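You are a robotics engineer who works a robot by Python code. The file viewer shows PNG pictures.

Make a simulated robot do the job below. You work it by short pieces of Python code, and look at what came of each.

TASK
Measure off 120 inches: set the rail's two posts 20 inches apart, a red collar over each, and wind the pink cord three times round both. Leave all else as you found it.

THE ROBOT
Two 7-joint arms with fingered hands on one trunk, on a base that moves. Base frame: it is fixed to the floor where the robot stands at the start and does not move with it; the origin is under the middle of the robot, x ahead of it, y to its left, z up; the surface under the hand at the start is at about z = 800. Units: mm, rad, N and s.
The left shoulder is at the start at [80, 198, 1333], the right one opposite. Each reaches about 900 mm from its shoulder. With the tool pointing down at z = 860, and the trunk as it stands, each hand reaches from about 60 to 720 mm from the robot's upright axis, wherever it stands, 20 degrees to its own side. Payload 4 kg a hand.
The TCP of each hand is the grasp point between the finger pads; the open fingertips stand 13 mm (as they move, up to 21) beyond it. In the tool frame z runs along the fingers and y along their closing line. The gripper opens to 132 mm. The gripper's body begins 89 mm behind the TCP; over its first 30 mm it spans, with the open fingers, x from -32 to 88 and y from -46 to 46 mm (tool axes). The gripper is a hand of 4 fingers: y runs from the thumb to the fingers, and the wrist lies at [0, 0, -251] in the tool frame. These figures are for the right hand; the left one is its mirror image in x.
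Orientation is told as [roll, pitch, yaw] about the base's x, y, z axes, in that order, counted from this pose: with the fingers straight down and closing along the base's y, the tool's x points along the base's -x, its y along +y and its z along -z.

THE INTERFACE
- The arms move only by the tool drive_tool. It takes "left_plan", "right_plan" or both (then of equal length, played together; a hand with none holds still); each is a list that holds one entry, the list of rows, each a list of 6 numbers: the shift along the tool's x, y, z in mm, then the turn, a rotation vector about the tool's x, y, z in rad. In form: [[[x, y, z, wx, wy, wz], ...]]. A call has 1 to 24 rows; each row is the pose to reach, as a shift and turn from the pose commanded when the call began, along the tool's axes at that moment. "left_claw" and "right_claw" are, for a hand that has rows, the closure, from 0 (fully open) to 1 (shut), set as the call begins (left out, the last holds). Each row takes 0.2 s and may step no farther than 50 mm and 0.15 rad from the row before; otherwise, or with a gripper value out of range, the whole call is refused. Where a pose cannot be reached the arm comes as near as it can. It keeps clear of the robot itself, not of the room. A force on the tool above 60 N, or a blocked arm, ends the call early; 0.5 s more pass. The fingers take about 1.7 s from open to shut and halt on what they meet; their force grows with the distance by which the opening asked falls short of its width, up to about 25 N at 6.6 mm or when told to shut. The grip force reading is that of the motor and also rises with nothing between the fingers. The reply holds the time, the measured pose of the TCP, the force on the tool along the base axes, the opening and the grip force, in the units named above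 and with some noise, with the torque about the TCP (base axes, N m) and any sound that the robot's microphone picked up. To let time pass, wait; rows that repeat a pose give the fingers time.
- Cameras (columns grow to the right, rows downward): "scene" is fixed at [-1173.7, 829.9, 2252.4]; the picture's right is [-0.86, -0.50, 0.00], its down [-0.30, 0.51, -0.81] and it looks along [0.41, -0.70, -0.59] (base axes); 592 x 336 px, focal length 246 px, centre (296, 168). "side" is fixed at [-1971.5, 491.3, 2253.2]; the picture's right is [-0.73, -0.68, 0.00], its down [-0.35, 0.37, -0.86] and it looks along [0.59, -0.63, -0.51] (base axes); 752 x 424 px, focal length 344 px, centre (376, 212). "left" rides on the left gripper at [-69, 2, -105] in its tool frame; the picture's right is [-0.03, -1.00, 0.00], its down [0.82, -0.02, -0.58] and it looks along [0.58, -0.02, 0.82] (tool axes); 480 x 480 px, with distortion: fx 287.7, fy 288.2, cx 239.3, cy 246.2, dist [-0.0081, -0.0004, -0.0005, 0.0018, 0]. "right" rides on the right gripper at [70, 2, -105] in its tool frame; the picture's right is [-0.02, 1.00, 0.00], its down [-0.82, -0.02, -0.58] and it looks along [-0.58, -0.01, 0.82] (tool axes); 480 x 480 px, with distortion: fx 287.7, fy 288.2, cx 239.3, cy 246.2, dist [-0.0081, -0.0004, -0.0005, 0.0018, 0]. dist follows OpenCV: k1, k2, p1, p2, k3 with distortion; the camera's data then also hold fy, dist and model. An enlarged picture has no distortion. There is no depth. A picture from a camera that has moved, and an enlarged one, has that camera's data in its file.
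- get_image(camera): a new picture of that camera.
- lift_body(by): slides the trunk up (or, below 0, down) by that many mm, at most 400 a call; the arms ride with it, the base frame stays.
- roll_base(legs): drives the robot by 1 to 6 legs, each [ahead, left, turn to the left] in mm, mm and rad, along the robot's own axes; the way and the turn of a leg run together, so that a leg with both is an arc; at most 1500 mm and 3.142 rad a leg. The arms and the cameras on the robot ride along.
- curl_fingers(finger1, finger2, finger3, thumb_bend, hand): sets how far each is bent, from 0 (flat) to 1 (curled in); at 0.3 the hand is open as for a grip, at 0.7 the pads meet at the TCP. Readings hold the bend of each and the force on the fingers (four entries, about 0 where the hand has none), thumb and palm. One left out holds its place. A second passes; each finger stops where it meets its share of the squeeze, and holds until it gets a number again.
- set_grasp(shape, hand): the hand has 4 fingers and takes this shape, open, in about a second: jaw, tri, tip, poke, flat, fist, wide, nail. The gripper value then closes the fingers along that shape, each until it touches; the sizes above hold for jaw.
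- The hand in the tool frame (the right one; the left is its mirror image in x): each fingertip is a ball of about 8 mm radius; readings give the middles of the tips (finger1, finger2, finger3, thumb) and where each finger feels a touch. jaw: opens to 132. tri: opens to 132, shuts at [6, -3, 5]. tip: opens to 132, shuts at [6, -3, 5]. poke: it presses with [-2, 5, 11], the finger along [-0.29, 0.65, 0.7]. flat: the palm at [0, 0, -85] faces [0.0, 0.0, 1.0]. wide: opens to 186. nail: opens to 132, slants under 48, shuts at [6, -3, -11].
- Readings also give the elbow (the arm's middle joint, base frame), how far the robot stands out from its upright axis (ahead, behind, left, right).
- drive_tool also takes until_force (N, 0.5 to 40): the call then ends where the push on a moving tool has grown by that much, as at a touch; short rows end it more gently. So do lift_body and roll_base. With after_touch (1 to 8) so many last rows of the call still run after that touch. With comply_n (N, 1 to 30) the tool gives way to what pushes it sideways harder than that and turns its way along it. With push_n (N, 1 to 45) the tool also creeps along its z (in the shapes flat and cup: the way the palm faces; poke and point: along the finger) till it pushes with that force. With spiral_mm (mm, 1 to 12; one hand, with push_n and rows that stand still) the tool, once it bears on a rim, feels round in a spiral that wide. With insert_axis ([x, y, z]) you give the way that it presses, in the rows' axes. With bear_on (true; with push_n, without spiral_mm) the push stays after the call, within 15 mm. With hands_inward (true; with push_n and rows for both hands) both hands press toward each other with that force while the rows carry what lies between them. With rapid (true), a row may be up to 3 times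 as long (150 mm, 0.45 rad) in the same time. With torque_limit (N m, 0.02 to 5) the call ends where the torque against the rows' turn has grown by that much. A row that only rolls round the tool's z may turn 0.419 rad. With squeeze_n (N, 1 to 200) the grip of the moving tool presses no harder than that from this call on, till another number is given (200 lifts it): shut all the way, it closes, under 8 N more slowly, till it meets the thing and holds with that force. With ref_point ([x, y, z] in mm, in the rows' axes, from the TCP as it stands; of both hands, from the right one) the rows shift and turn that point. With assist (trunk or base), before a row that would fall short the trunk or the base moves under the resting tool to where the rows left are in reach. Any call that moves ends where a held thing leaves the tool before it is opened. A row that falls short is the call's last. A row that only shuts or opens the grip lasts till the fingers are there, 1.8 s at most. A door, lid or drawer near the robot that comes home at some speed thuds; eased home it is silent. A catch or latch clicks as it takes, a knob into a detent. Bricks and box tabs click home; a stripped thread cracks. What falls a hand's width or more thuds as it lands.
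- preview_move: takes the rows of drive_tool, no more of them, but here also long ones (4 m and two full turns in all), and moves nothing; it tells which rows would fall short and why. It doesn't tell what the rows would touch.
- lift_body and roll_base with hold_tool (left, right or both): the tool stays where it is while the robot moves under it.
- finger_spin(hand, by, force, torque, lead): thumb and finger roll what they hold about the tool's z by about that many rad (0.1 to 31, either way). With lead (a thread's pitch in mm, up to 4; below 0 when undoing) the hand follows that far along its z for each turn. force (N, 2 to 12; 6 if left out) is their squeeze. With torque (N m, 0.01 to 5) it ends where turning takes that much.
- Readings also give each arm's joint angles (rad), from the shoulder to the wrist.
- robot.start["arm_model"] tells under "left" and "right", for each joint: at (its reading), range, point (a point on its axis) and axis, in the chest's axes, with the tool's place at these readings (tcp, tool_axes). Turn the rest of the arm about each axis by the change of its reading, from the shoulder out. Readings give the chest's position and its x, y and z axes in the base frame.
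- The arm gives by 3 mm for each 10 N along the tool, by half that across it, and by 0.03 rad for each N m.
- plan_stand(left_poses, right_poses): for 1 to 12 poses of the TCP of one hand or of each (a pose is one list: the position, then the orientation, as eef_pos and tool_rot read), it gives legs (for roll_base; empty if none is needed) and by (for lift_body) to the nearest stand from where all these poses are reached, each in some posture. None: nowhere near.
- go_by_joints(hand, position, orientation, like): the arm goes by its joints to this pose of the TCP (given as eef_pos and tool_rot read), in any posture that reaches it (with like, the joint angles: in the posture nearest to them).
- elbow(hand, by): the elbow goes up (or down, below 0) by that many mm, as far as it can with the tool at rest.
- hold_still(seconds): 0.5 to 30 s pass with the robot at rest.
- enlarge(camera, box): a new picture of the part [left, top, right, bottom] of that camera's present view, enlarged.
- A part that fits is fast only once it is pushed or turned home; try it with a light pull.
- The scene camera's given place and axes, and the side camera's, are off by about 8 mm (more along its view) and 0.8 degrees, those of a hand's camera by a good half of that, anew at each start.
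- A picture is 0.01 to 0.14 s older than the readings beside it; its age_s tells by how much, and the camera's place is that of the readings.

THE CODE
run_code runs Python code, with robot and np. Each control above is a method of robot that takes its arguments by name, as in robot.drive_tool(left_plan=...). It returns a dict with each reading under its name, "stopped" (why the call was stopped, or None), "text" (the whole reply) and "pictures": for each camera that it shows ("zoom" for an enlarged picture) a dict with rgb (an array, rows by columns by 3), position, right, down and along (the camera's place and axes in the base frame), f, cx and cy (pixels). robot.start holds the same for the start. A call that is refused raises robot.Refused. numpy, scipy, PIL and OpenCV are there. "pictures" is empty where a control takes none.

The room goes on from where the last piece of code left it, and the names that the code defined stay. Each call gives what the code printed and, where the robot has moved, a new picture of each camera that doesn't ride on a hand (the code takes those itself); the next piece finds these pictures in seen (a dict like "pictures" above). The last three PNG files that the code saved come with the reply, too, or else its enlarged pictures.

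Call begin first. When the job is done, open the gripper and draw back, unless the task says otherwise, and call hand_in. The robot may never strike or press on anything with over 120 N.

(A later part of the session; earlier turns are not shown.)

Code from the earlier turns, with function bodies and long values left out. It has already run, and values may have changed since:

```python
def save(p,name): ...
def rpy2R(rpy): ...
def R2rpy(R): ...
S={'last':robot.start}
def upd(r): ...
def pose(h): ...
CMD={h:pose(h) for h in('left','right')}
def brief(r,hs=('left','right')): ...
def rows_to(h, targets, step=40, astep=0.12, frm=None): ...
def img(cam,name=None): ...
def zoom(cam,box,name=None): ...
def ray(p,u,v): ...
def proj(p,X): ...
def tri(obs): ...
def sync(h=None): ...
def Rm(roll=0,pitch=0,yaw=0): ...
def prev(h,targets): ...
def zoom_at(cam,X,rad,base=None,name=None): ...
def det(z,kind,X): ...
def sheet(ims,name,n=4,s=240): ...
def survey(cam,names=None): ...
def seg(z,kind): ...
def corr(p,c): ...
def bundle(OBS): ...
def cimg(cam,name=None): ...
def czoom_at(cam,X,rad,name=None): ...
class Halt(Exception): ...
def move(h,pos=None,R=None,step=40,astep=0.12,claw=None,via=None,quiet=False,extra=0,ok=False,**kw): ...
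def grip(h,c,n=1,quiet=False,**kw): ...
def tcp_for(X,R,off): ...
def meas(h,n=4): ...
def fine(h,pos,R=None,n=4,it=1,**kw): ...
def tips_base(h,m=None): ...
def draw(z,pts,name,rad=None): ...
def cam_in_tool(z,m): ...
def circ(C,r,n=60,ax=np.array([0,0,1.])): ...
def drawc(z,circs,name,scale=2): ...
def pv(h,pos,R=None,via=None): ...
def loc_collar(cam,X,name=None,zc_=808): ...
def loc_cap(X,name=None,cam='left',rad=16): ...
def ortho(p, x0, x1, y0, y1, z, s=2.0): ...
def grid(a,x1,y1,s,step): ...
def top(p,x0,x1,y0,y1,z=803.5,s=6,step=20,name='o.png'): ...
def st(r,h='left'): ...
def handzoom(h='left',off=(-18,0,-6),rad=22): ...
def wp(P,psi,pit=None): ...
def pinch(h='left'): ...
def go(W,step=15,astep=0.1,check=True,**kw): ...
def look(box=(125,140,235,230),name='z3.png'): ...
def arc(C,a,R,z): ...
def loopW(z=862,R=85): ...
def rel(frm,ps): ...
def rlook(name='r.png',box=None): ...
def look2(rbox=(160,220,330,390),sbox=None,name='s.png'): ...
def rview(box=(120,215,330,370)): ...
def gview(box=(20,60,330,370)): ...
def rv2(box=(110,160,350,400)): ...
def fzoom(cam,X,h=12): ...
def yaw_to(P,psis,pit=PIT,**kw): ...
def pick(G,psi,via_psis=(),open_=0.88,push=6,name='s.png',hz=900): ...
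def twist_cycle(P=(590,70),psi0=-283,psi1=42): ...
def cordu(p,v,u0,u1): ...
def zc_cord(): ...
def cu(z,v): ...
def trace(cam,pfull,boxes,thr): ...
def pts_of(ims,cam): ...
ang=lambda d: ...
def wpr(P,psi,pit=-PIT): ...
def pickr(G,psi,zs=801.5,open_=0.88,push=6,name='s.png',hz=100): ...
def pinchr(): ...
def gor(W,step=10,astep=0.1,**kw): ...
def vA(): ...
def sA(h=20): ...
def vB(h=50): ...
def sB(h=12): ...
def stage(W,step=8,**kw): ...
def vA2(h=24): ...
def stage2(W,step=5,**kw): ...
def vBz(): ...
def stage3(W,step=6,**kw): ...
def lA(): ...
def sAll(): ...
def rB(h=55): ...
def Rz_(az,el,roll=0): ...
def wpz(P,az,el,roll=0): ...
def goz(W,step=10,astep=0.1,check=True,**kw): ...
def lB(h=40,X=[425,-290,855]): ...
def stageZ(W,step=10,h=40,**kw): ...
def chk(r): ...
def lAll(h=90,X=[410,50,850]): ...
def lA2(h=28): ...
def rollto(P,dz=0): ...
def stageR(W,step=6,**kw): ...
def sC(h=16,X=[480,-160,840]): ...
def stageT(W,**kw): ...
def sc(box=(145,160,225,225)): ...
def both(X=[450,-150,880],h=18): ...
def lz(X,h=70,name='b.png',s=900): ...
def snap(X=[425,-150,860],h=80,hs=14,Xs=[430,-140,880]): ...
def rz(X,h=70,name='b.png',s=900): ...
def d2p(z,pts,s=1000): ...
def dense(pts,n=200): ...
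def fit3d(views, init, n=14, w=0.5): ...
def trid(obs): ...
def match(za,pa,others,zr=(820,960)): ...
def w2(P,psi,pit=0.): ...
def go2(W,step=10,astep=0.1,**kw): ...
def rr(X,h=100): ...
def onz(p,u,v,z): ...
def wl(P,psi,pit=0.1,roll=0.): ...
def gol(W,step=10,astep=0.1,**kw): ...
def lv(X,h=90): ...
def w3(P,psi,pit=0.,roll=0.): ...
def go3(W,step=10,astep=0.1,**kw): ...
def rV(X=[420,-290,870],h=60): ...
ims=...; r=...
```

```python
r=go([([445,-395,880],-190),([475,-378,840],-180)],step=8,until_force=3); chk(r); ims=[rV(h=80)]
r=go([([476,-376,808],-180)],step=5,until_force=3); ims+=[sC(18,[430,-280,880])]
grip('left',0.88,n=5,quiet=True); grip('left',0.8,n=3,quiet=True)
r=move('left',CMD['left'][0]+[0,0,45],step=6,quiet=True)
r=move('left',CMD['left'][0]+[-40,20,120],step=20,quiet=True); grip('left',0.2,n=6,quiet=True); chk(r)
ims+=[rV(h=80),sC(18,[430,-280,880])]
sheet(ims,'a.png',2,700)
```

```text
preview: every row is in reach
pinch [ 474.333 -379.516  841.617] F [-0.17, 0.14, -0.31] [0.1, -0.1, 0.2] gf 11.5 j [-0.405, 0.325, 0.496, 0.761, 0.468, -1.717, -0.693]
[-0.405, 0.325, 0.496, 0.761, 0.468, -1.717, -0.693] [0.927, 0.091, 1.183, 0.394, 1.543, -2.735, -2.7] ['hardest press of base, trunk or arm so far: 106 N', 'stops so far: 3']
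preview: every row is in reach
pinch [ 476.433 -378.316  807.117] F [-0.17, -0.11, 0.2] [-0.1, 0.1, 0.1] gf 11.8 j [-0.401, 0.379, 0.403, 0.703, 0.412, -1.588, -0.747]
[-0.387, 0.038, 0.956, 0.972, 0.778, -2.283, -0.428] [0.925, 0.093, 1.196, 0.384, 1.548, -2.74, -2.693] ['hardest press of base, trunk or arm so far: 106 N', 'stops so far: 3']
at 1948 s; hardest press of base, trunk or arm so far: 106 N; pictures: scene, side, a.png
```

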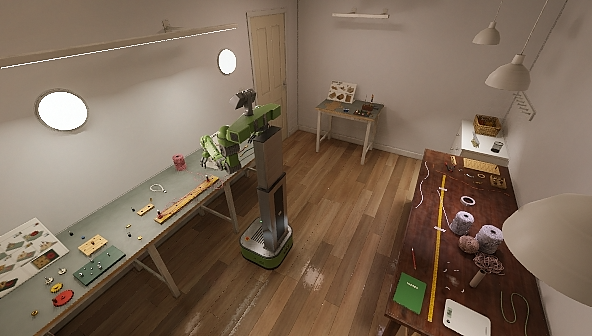

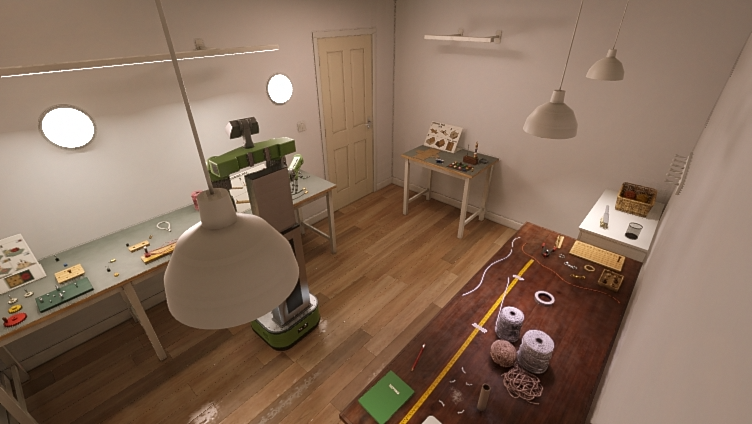

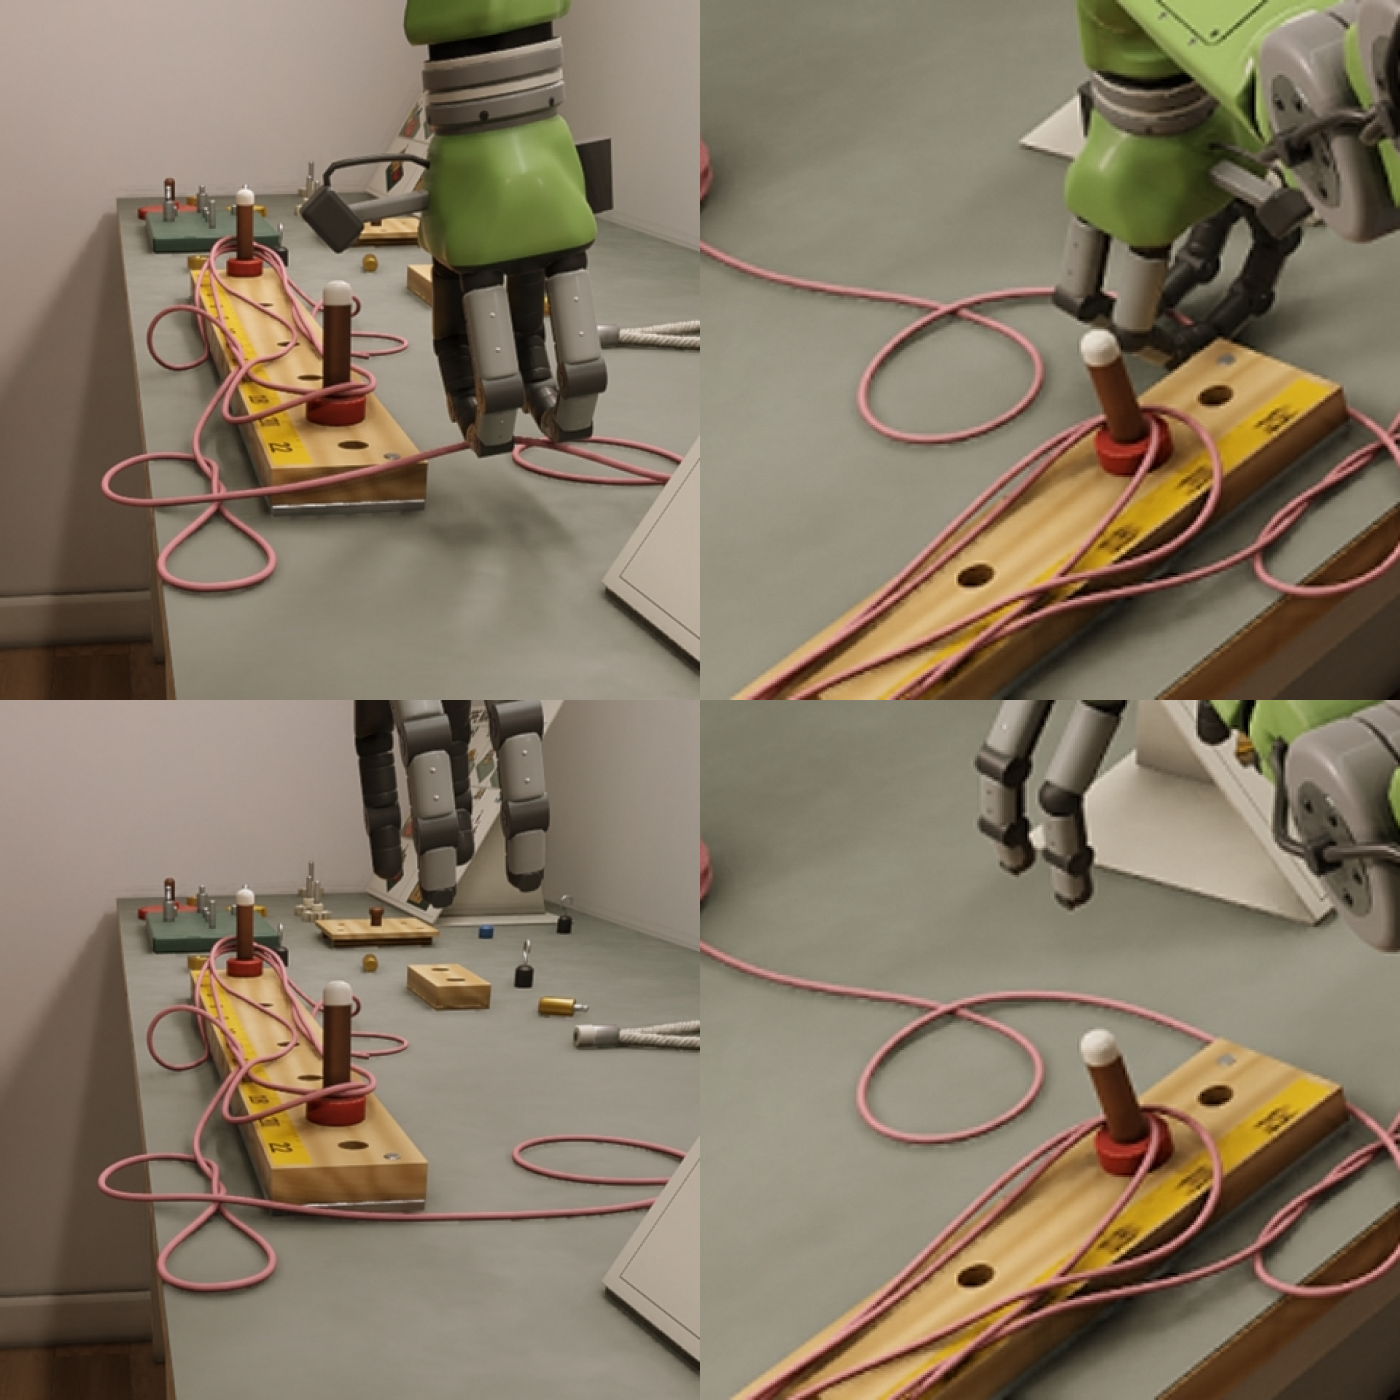

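```python
r=go([([360,-360,1000],-175,-0.15)],step=20,astep=0.14); chk(r)
p=cimg('left'); top(p,260,480,-520,-200,z=806,s=4,step=20,name='a.png')
zl1=lz([345,-350,810],90,'b.png',1000)
```

```text
preview: every row is in reach
pinch [ 360.399 -361.031 1001.013] F [0.21, -0.26, -0.02] [0.5, 0.1, -0.4] gf 0.0 j [-0.386, -0.072, 1.351, 0.576, 1.162, -2.635, -0.038]
[-0.386, -0.072, 1.351, 0.576, 1.162, -2.635, -0.038] [0.925, 0.096, 1.155, 0.414, 1.531, -2.721, -2.712] ['hardest press of base, trunk or arm so far: 106 N', 'stops so far: 3']
at 1950 s; hardest press of base, trunk or arm so far: 106 N; pictures: scene, side, a.png, b.png
```

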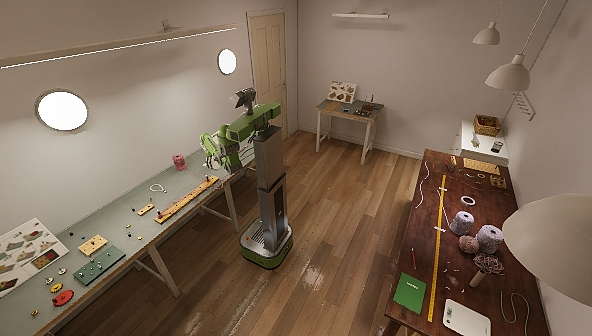

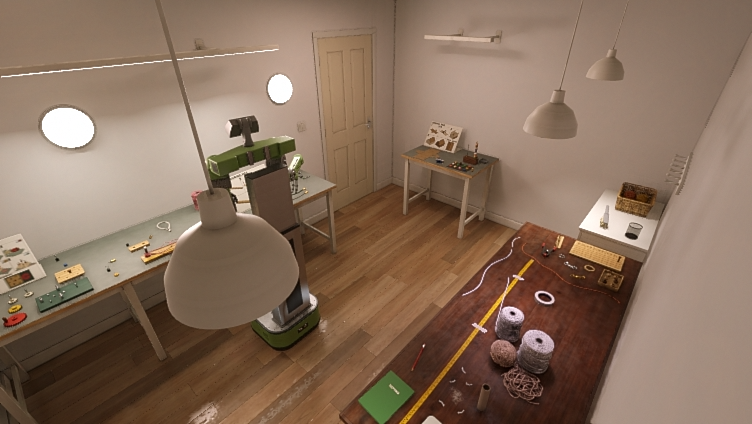

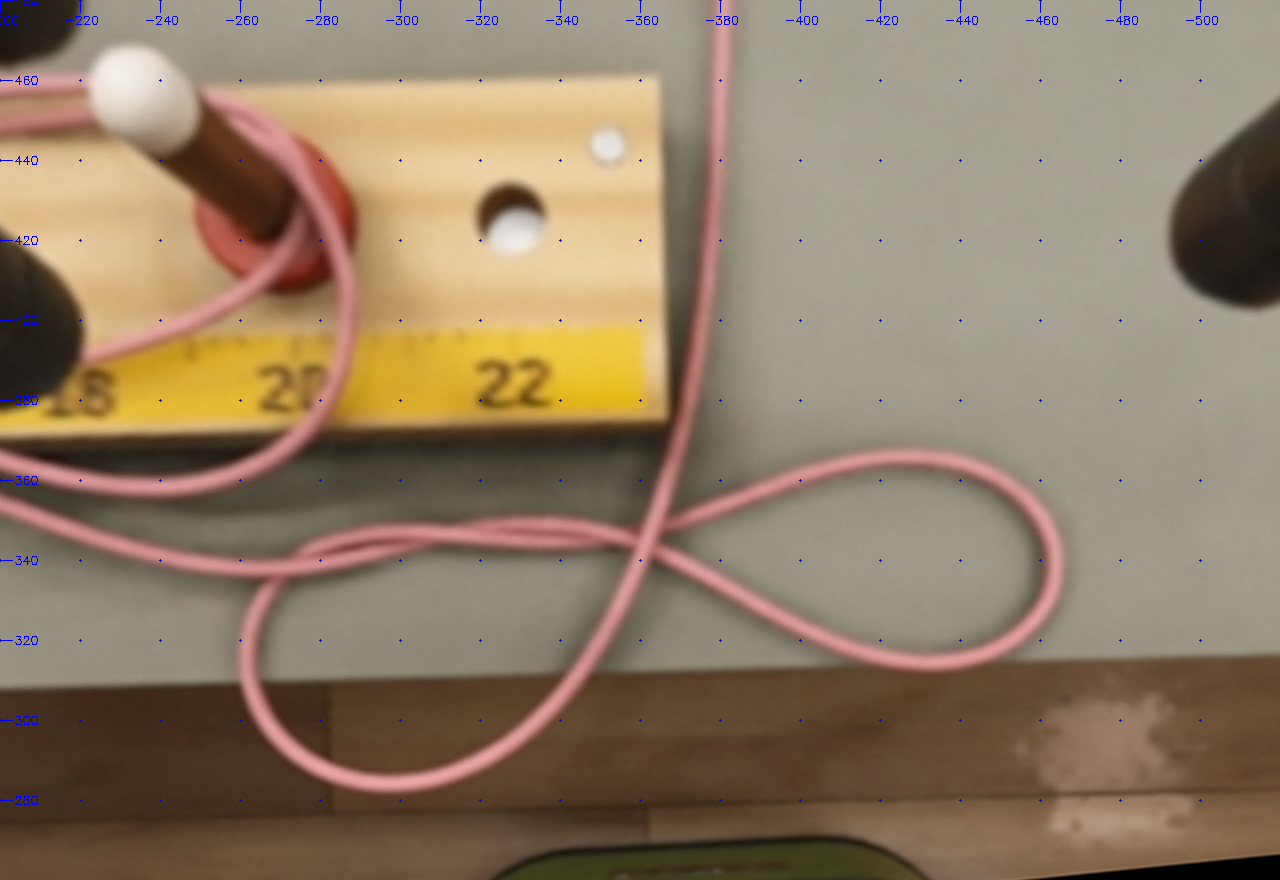

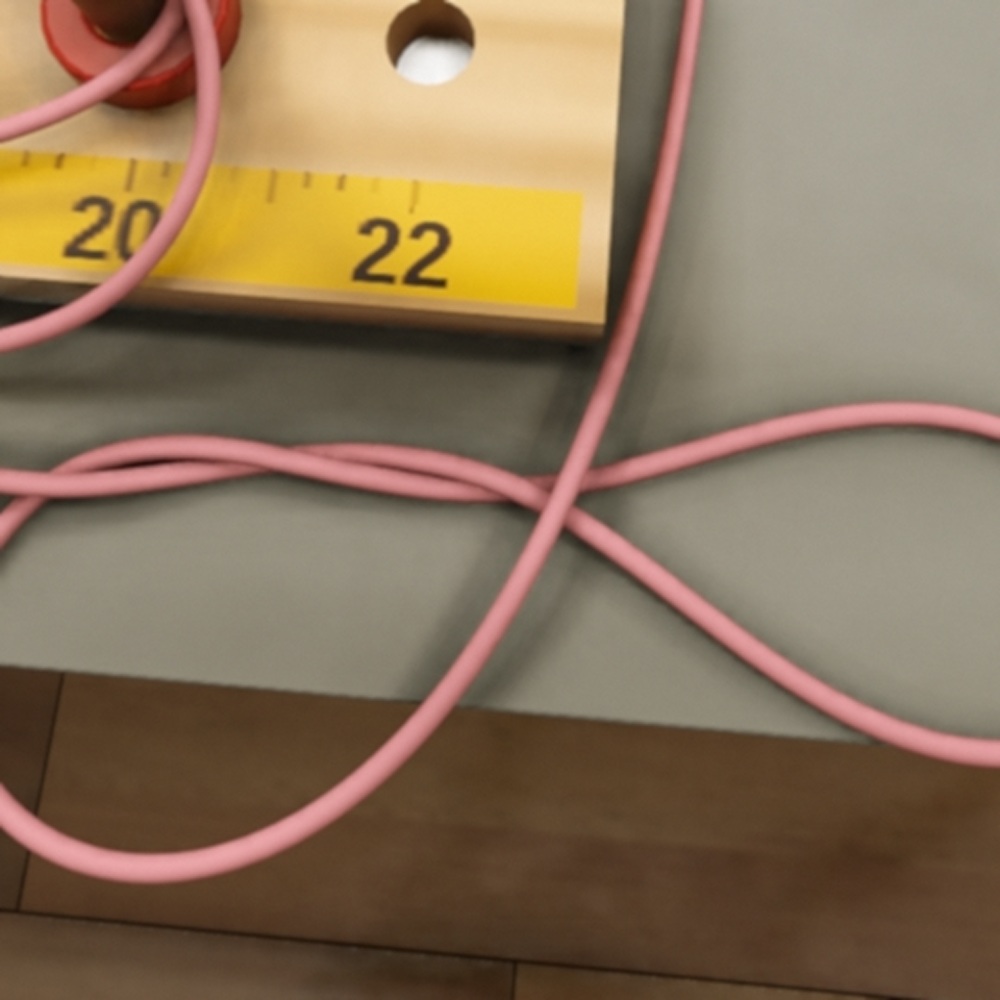

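```python
r=upd(robot.roll_base(legs=[[-70,-60,0]])); sync(); print(pinch(),r['robot x, y, heading'],pinchr()); chk(r)
pick([363,-403],-258,hz=930); chk(S['last'])
```

```text
[ 291.477 -429.091 1001.864] [-163.2, -471.3, 0.056] [ 248.877 -945.039  951.885]
[-0.386, -0.068, 1.347, 0.576, 1.162, -2.635, -0.04] [0.927, 0.096, 1.155, 0.414, 1.531, -2.721, -2.712] ['hardest press of base, trunk or arm so far: 106 N', 'stops so far: 3']
preview: every row is in reach
t 1960.7 None pos [370.6, -419.9, 800.6] F [-0.2, 0.0, 6.3] [-0.27, -0.4, 4.84] w 15.8 gf 0.0 ff [3.2, 0.0, 0.1, 0.0, 3.6, 0.1] tips [-17.8, 14.9, -11.3] [-18.1, -16.0, -11.1]
t 1963.5 None pos [370.5, -419.9, 800.6] F [0.7, 0.4, 5.8] [0.1, 0.12, 6.03] w 0.0 gf 5.1 ff [2.0, 0.0, 0.0, 0.0, 3.5, 0.0] tips [-17.8, 6.3, -11.0] [-17.4, -8.4, -12.0]
t 1968.6 None pos [368.1, -416.9, 834.7] F [-0.5, 0.0, 0.2] [-0.01, 0.17, -0.31] w 0.0 gf 10.7 ff [0.0, 0.0, 0.1, 0.1, 0.0, 0.1] tips [-18.5, 4.5, -9.1] [-17.8, -8.3, -9.3]
[-0.288, 0.145, 0.513, 0.991, 0.77, -1.923, -2.068]
[-0.288, 0.145, 0.513, 0.991, 0.77, -1.923, -2.068] [0.927, 0.098, 1.148, 0.417, 1.529, -2.719, -2.716] ['hardest press of base, trunk or arm so far: 106 N', 'stops so far: 3']
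at 1969 s; hardest press of base, trunk or arm so far: 106 N; pictures: scene, side, s.png
```

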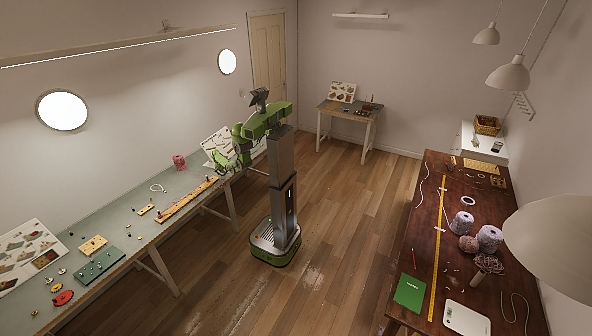

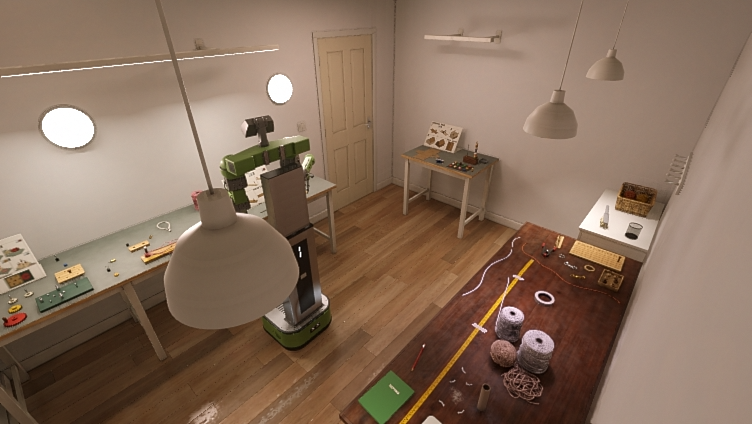

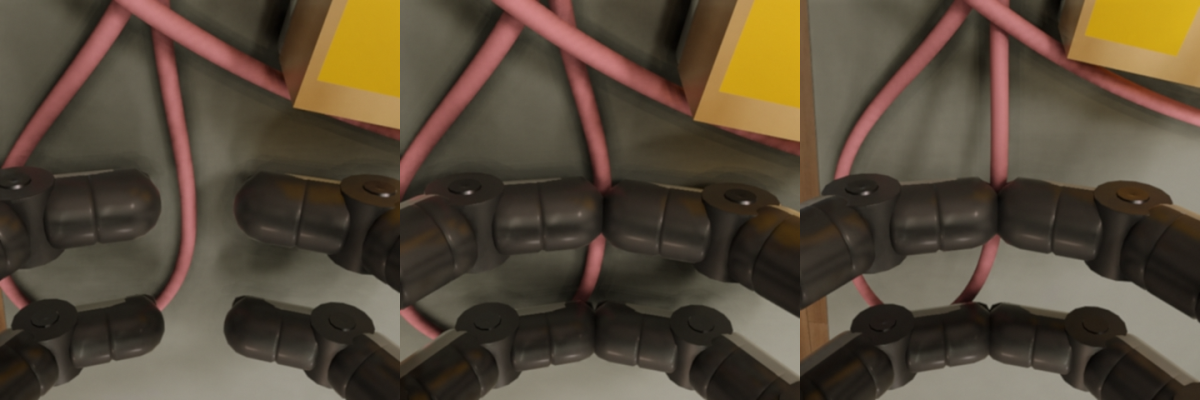

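```python
ims=[]
for P,psi in (([365,-470,920],-240),([370,-545,965],-200)):
    r=go([(P,psi)],step=8,until_force=3); chk(r); ims+=[rV([380,-380,860],h=70),sC(22,[380,-330,860])]
sheet(ims,'a.png',2,700)
```

```text
preview: every row is in reach
pinch [ 366.088 -469.564  920.306] F [-0.44, -0.04, 0.32] [-0.4, -0.4, -0.1] gf 10.9 j [-0.44, 0.145, 0.716, 0.969, 0.815, -2.1, -1.496]
[-0.44, 0.145, 0.716, 0.969, 0.815, -2.1, -1.496] [0.927, 0.098, 1.15, 0.417, 1.529, -2.719, -2.716] ['hardest press of base, trunk or arm so far: 106 N', 'stops so far: 3']
preview: every row is in reach
pinch [ 371.707 -545.359  966.481] F [0.15, -0.07, -0.11] [-0.4, -0.2, 0.1] gf 10.6 j [-0.599, 0.288, 0.789, 0.773, 0.679, -2.086, -0.668]
[-0.599, 0.288, 0.789, 0.773, 0.679, -2.086, -0.668] [0.927, 0.096, 1.152, 0.417, 1.529, -2.721, -2.716] ['hardest press of base, trunk or arm so far: 106 N', 'stops so far: 3']
at 1978 s; hardest press of base, trunk or arm so far: 106 N; pictures: scene, side, a.png
```

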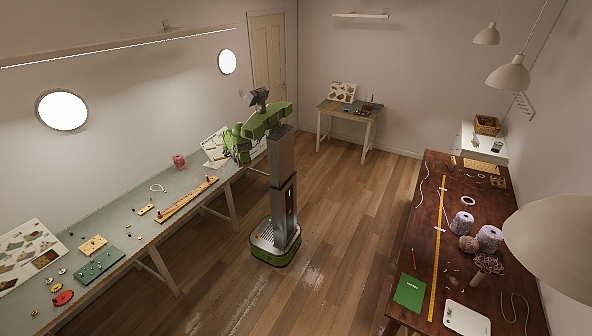

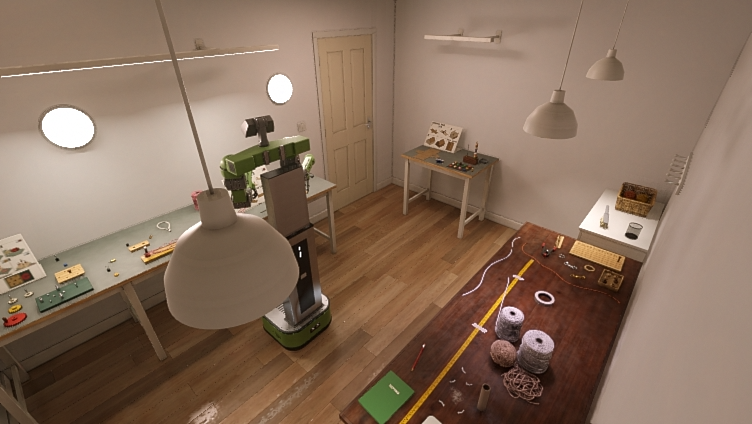

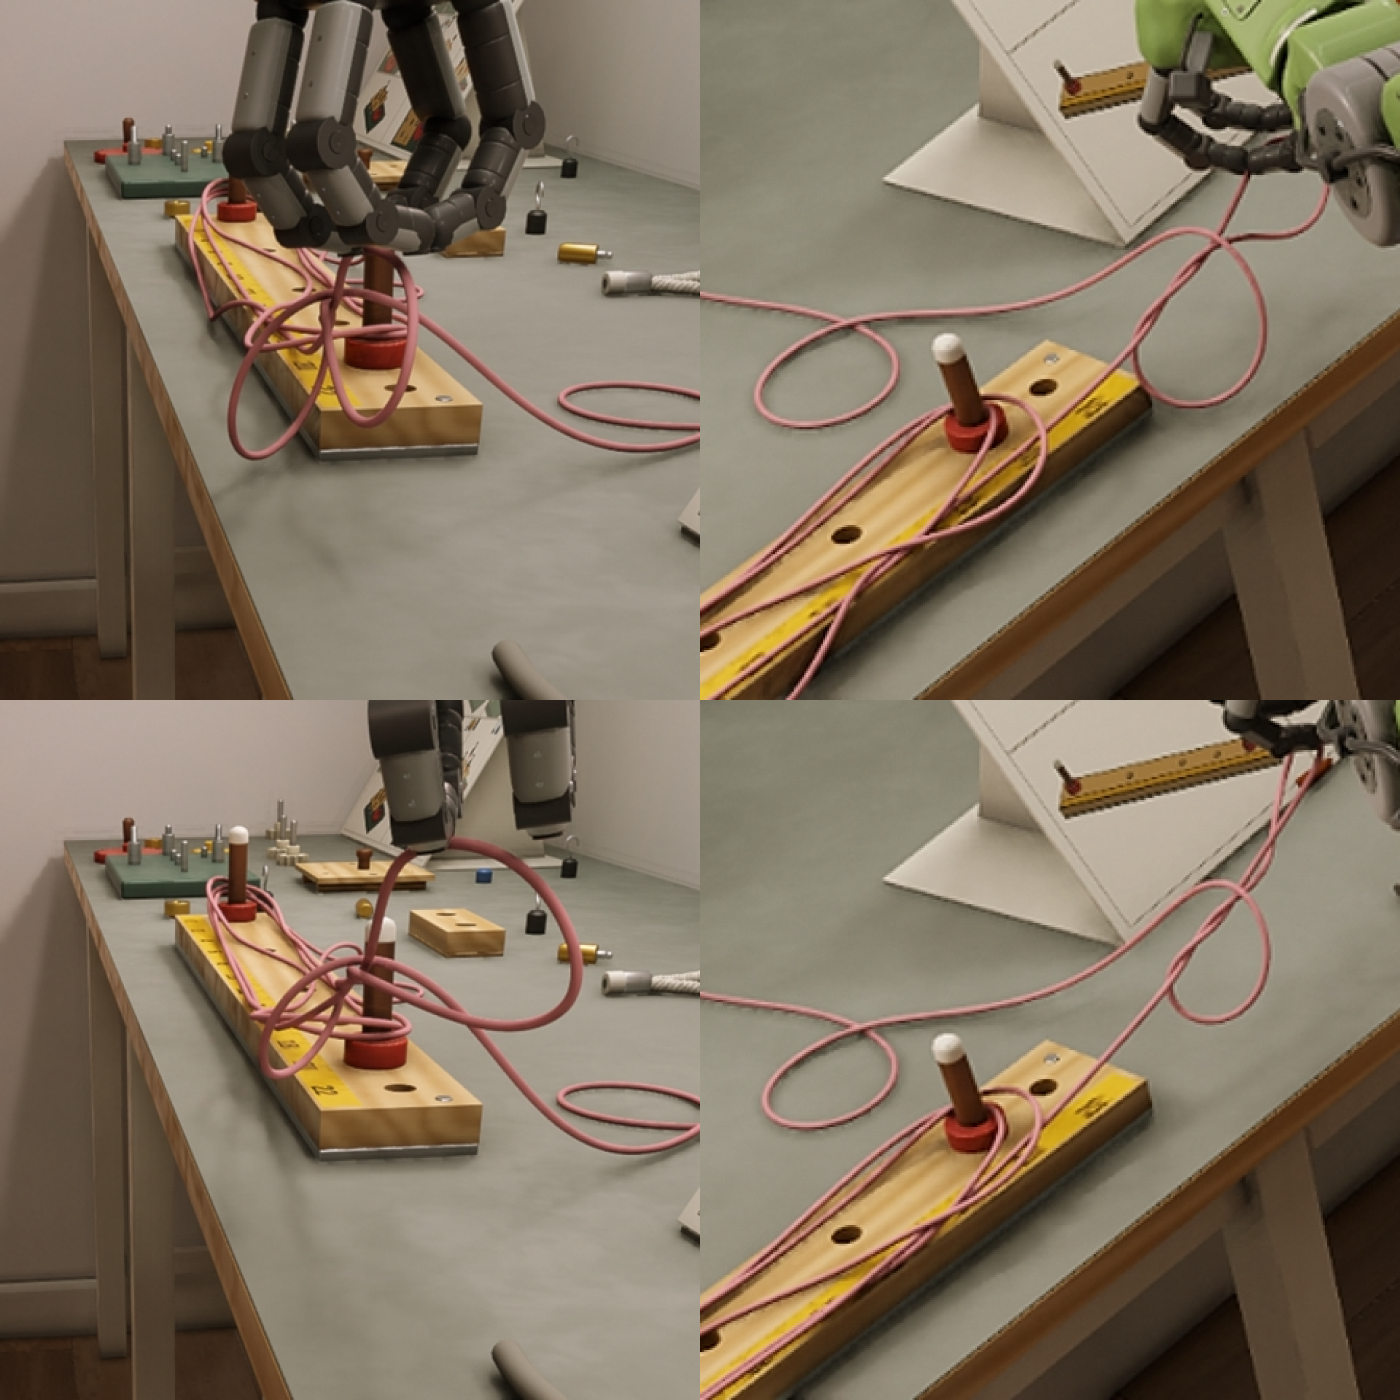

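```python
ims=[]
r=go([([420,-495,975],-170)],step=8,until_force=3); chk(r)
r=upd(robot.roll_base(legs=[[90,50,0]],hold_tool='left')); sync(); print(pinch(),r['robot x, y, heading'],pinchr()); chk(r)
for P,psi in (([500,-430,975],-140),([590,-365,950],-110)):
    r=go([(P,psi)],step=8,until_force=3); chk(r); ims+=[rV([450,-330,860],h=80),sC(22,[470,-320,860])]
sheet(ims,'a.png',2,700)
```

```text
preview: every row is in reach
pinch [ 421.593 -494.661  975.567] F [0.29, 0.29, -0.09] [0.1, 0.4, -0.5] gf 11.0 j [-0.489, 0.41, 0.764, 0.63, 0.602, -2.056, -0.276]
[-0.489, 0.41, 0.764, 0.63, 0.602, -2.056, -0.276] [0.927, 0.096, 1.152, 0.417, 1.529, -2.721, -2.716] ['hardest press of base, trunk or arm so far: 106 N', 'stops so far: 3']
[ 419.29  -494.219  976.065] [-73.1, -411.4, 0.052] [ 335.755 -889.338  952.785]
[-0.665, 0.141, 0.983, 0.759, 0.665, -2.204, -0.028] [0.927, 0.094, 1.169, 0.405, 1.538, -2.728, -2.707] ['hardest press of base, trunk or arm so far: 106 N', 'stops so far: 3']
preview: every row is in reach
pinch [ 500.261 -432.173  975.239] F [-0.14, -0.24, -0.06] [0.1, -0.6, 0.3] gf 11.1 j [-0.489, 0.386, 0.85, 0.548, 0.585, -2.119, 0.267]
[-0.489, 0.386, 0.85, 0.548, 0.585, -2.119, 0.267] [0.927, 0.094, 1.169, 0.405, 1.538, -2.728, -2.707] ['hardest press of base, trunk or arm so far: 106 N', 'stops so far: 3']
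preview: every row is in reach
pinch [ 589.948 -365.094  949.833] F [-0.41, 0.2, 0.11] [-0.7, 0.5, -0.3] gf 11.5 j [-0.333, 0.976, 0.267, 0.258, 0.401, -1.796, 0.504]
[-0.333, 0.976, 0.267, 0.258, 0.401, -1.796, 0.504] [0.929, 0.093, 1.171, 0.405, 1.538, -2.73, -2.707] ['hardest press of base, trunk or arm so far: 106 N', 'stops so far: 3']
at 1996 s; hardest press of base, trunk or arm so far: 106 N; pictures: scene, side, a.png
```

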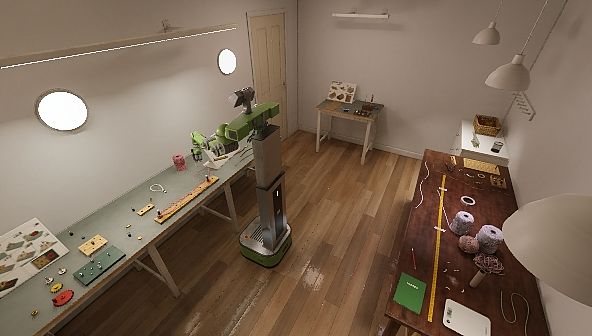

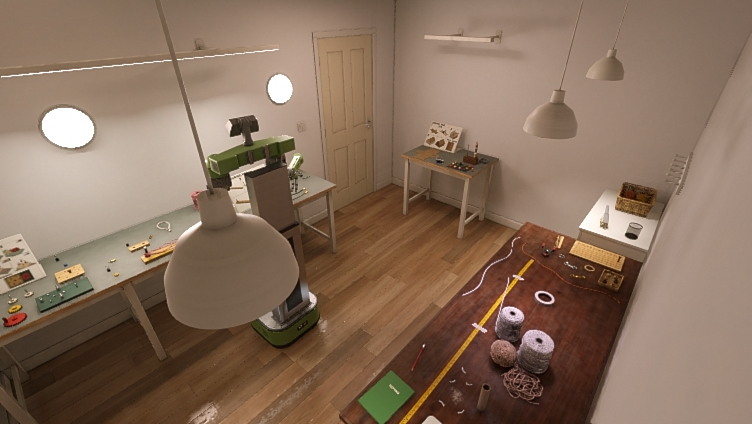

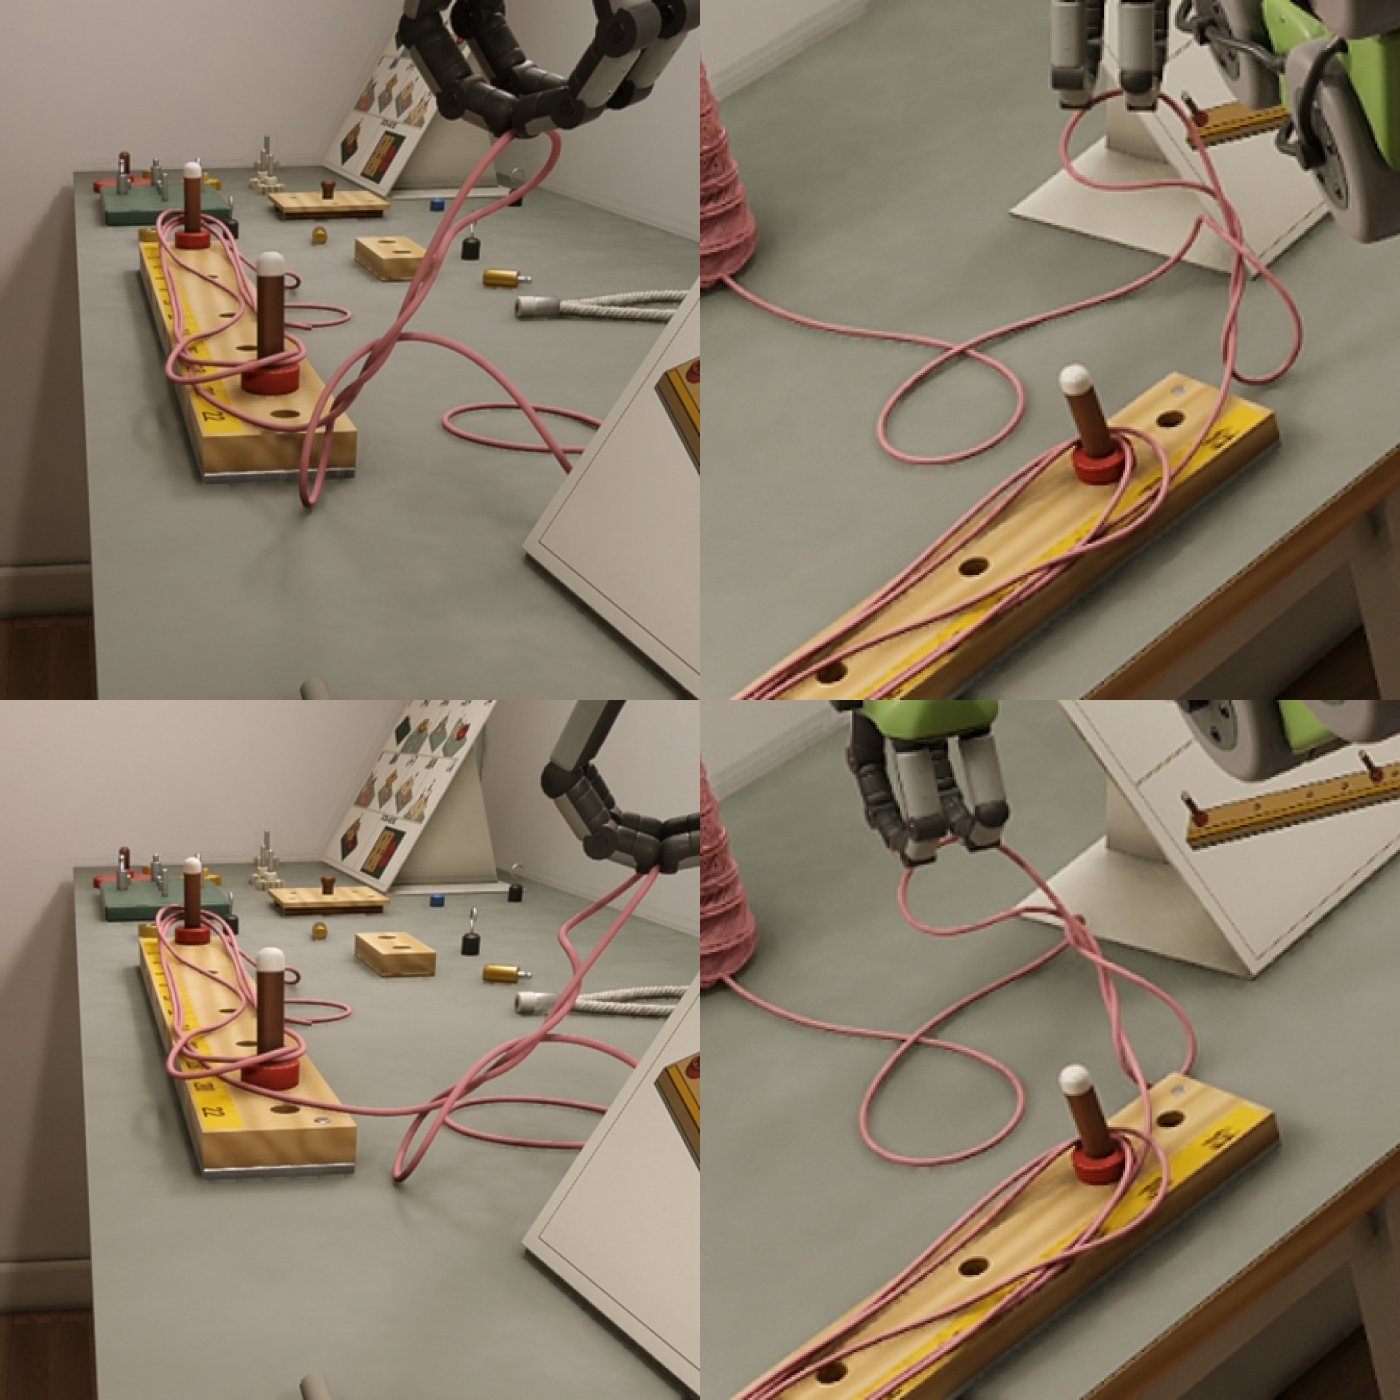

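```python
ims=[]
r=upd(robot.roll_base(legs=[[65,10,0]],hold_tool='left')); sync(); print(pinch(),r['robot x, y, heading'],pinchr()); chk(r)
r=upd(robot.lift_body(by=-50,hold_tool='both')); sync(); print(pinch(),r['chest position'],pinchr()); chk(r)
for P,psi in (([640,-300,925],-90),([660,-240,895],-75)):
    r=go([(P,psi)],step=6,until_force=2.5); chk(r); ims+=[rV([430,-290,850],h=30),sC(22,[500,-290,860])]
sheet(ims,'a.png',2,700)
```

```text
[ 587.339 -365.59   951.029] [-13.0, -403.4, 0.048] [ 400.355 -875.338  952.985]
[-0.387, 0.461, 0.812, 0.401, 0.529, -2.051, 0.658] [0.929, 0.093, 1.178, 0.398, 1.541, -2.733, -2.704] ['hardest press of base, trunk or arm so far: 106 N', 'stops so far: 3']
[ 588.048 -365.194  952.033] [-8.8, -405.8, 1357.5] [ 400.365 -875.638  955.785]
[-0.387, 0.463, 0.801, 0.45, 0.564, -2.114, 0.688] [0.929, 0.091, 1.215, 0.38, 1.595, -2.791, -2.644] ['hardest press of base, trunk or arm so far: 106 N', 'stops so far: 3']
preview: every row is in reach
pinch [ 640.59  -299.067  923.759] F [0.19, 0.09, 0.11] [0.3, 0.3, -0.4] gf 11.3 j [-0.253, 0.785, 0.456, 0.295, 0.454, -1.901, 0.813]
[-0.253, 0.785, 0.456, 0.295, 0.454, -1.901, 0.813] [0.929, 0.089, 1.216, 0.382, 1.595, -2.791, -2.646] ['hardest press of base, trunk or arm so far: 106 N', 'stops so far: 3']
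preview: every row is in reach
pinch [ 659.93  -240.214  894.389] F [-0.34, -0.34, -0.55] [-0.1, 0.2, -0.3] gf 11.5 j [-0.145, 1.185, -0.056, 0.199, 0.347, -1.656, 0.888]
[-0.145, 1.185, -0.056, 0.199, 0.347, -1.656, 0.888] [0.93, 0.089, 1.239, 0.363, 1.606, -2.8, -2.635] ['hardest press of base, trunk or arm so far: 106 N', 'stops so far: 3']
at 2008 s; hardest press of base, trunk or arm so far: 106 N; pictures: scene, side, a.png
```

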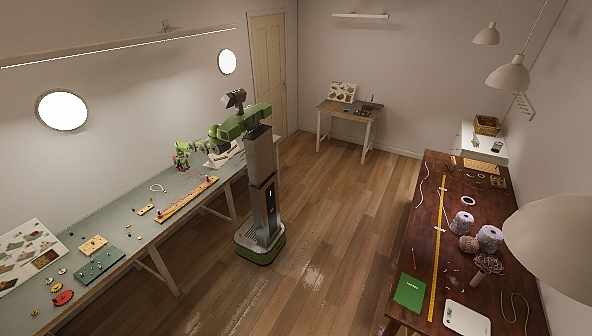

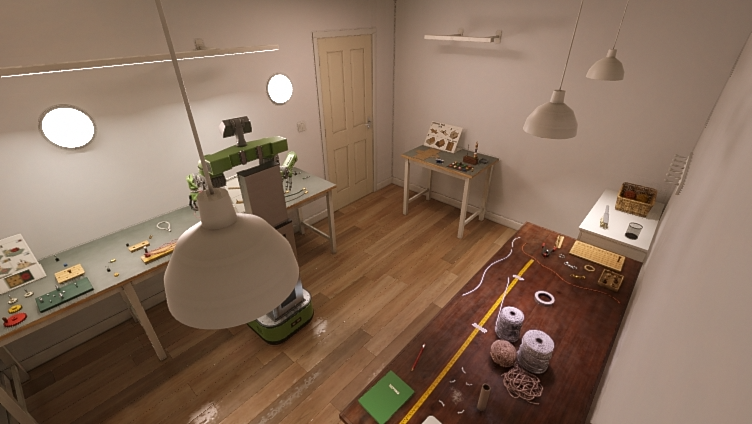

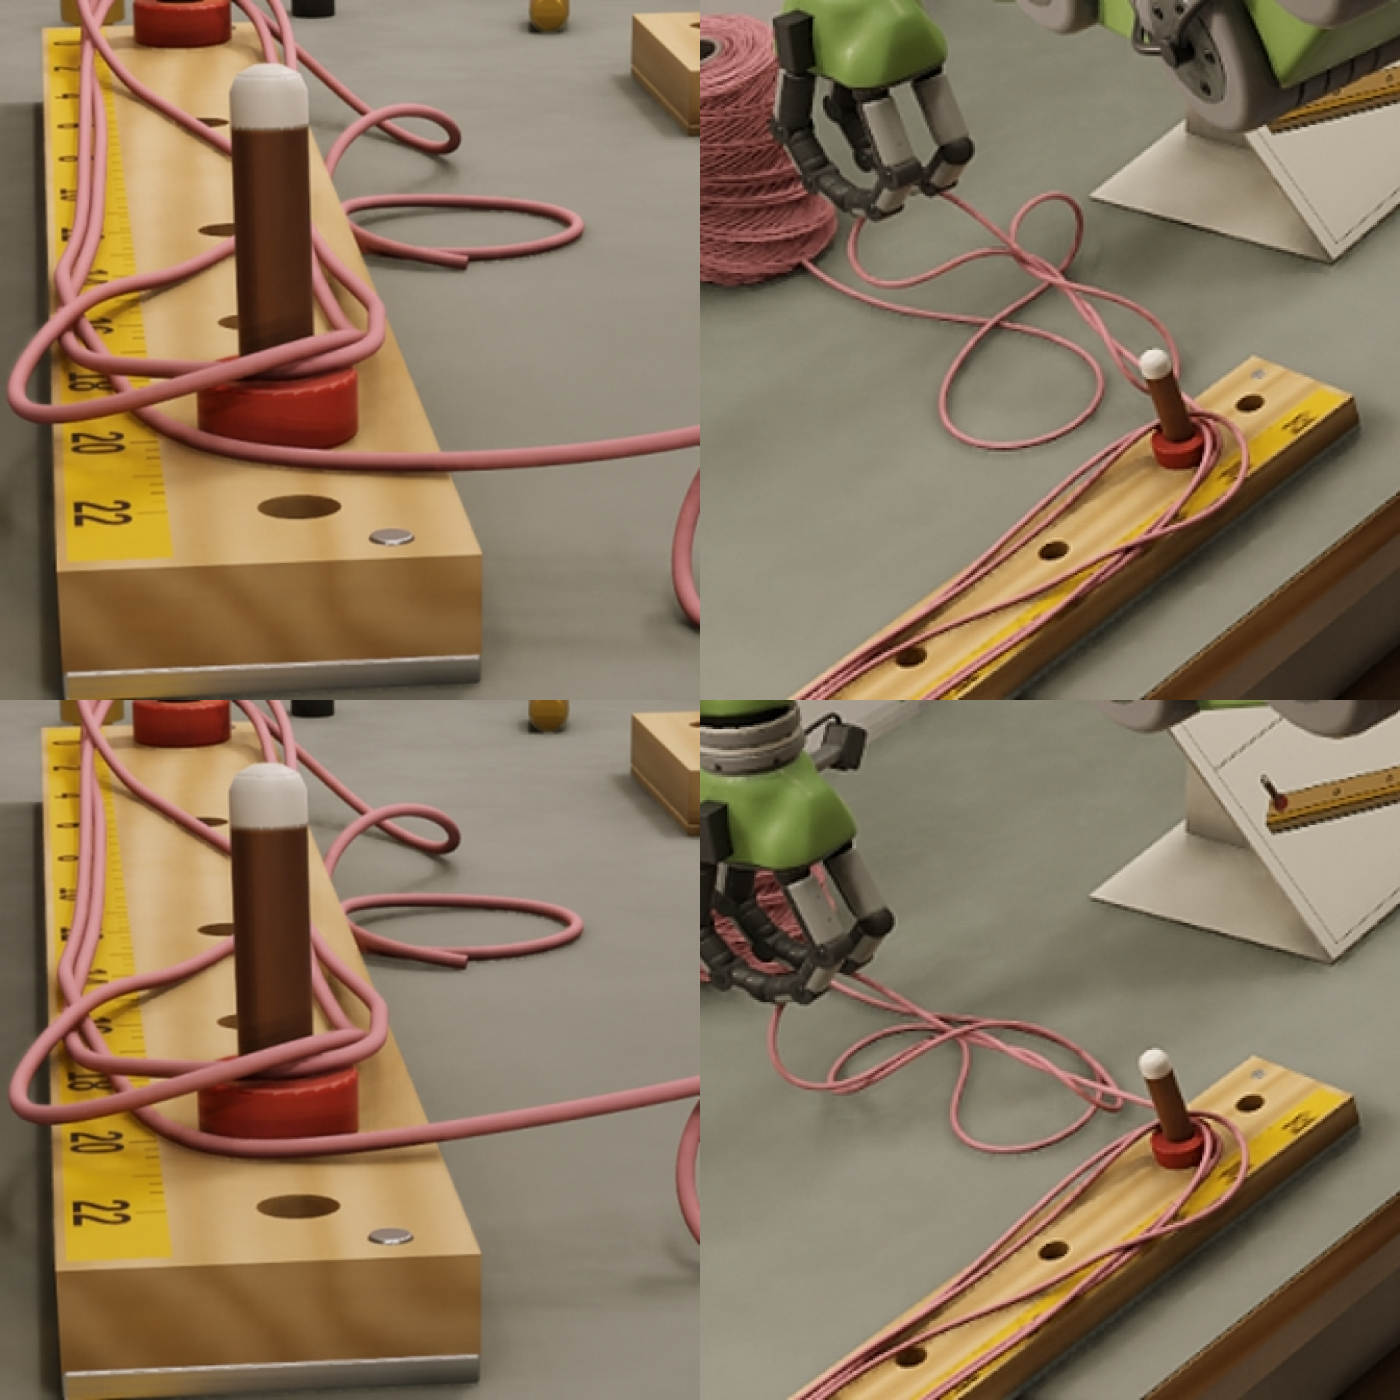

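```python
ims=[]
r=upd(robot.roll_base(legs=[[20,60,0]],hold_tool='left')); sync(); print(pinch(),r['robot x, y, heading'],pinchr()); chk(r)
r=upd(robot.lift_body(by=-70,hold_tool='both')); sync(); print(pinch(),r['chest position'],pinchr()); chk(r)
r=go([([655,-185,860],-66),([655,-160,822],-66)],step=6,until_force=2.5); chk(r)
T=wp([655,-158,803],-66)
r=move('left',*T,step=4,until_force=2.5,ok=True); sync('left')
ims+=[rV([430,-290,850],h=30),sC(22,[540,-260,840])]
grip('left',0.88,n=5,quiet=True); grip('left',0.8,n=3,quiet=True)
r=move('left',CMD['left'][0]+[0,0,45],step=6,quiet=True)
r=move('left',CMD['left'][0]+[-60,0,120],step=20,quiet=True); grip('left',0.2,n=6,quiet=True); chk(r)
ims+=[rV([430,-290,850],h=60),sC(30,[480,-160,840])]
sheet(ims,'a.png',2,700)
```

```text
[ 661.093 -241.32   894.289] [8.3, -339.9, 0.05] [ 417.241 -817.542  953.604]
[-0.25, 1.433, -0.262, 0.002, 0.278, -1.478, 0.941] [0.93, 0.087, 1.26, 0.344, 1.614, -2.81, -2.627] ['hardest press of base, trunk or arm so far: 106 N', 'stops so far: 3']
[ 661.393 -241.02   893.989] [9.9, -345.3, 1334.4] [ 416.827 -817.741  953.704]
[-0.248, 1.534, -0.382, 0.017, 0.278, -1.477, 0.941] [0.929, 0.089, 1.318, 0.302, 1.665, -2.862, -2.571] ['hardest press of base, trunk or arm so far: 106 N', 'stops so far: 3']
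preview: every row is in reach
pinch [ 655.494 -160.851  819.587] F [-0.49, 0.12, 0.17] [-0.2, -0.8, 0.4] gf 11.3 j [-0.115, 1.161, -0.23, 0.335, 0.332, -1.607, 0.998]
[-0.115, 1.161, -0.23, 0.335, 0.332, -1.607, 0.998] [0.93, 0.091, 1.323, 0.295, 1.669, -2.864, -2.569] ['hardest press of base, trunk or arm so far: 106 N', 'stops so far: 3']
['left hand out of reach, approached as far as the arm can: row 2 (row 2: the arm is stretched; short by 5.0 mm and 0.0 rad)']
STOP None
t 2019.6 stopped None
  left pos [648.5, -141.7, 816.7] rot [-0.004, 0.165, -1.155] F [-0.4, -0.7, -0.7] T [-0.03, 0.0, 0.03] w 0.0 gf 11.4
[-0.12, 0.422, 0.656, 0.915, 1.15, -2.88, 1.726] [0.929, 0.091, 1.295, 0.319, 1.658, -2.854, -2.58] ['hardest press of base, trunk or arm so far: 106 N', 'stops so far: 3']
at 2029 s; hardest press of base, trunk or arm so far: 106 N; pictures: scene, side, a.png
```

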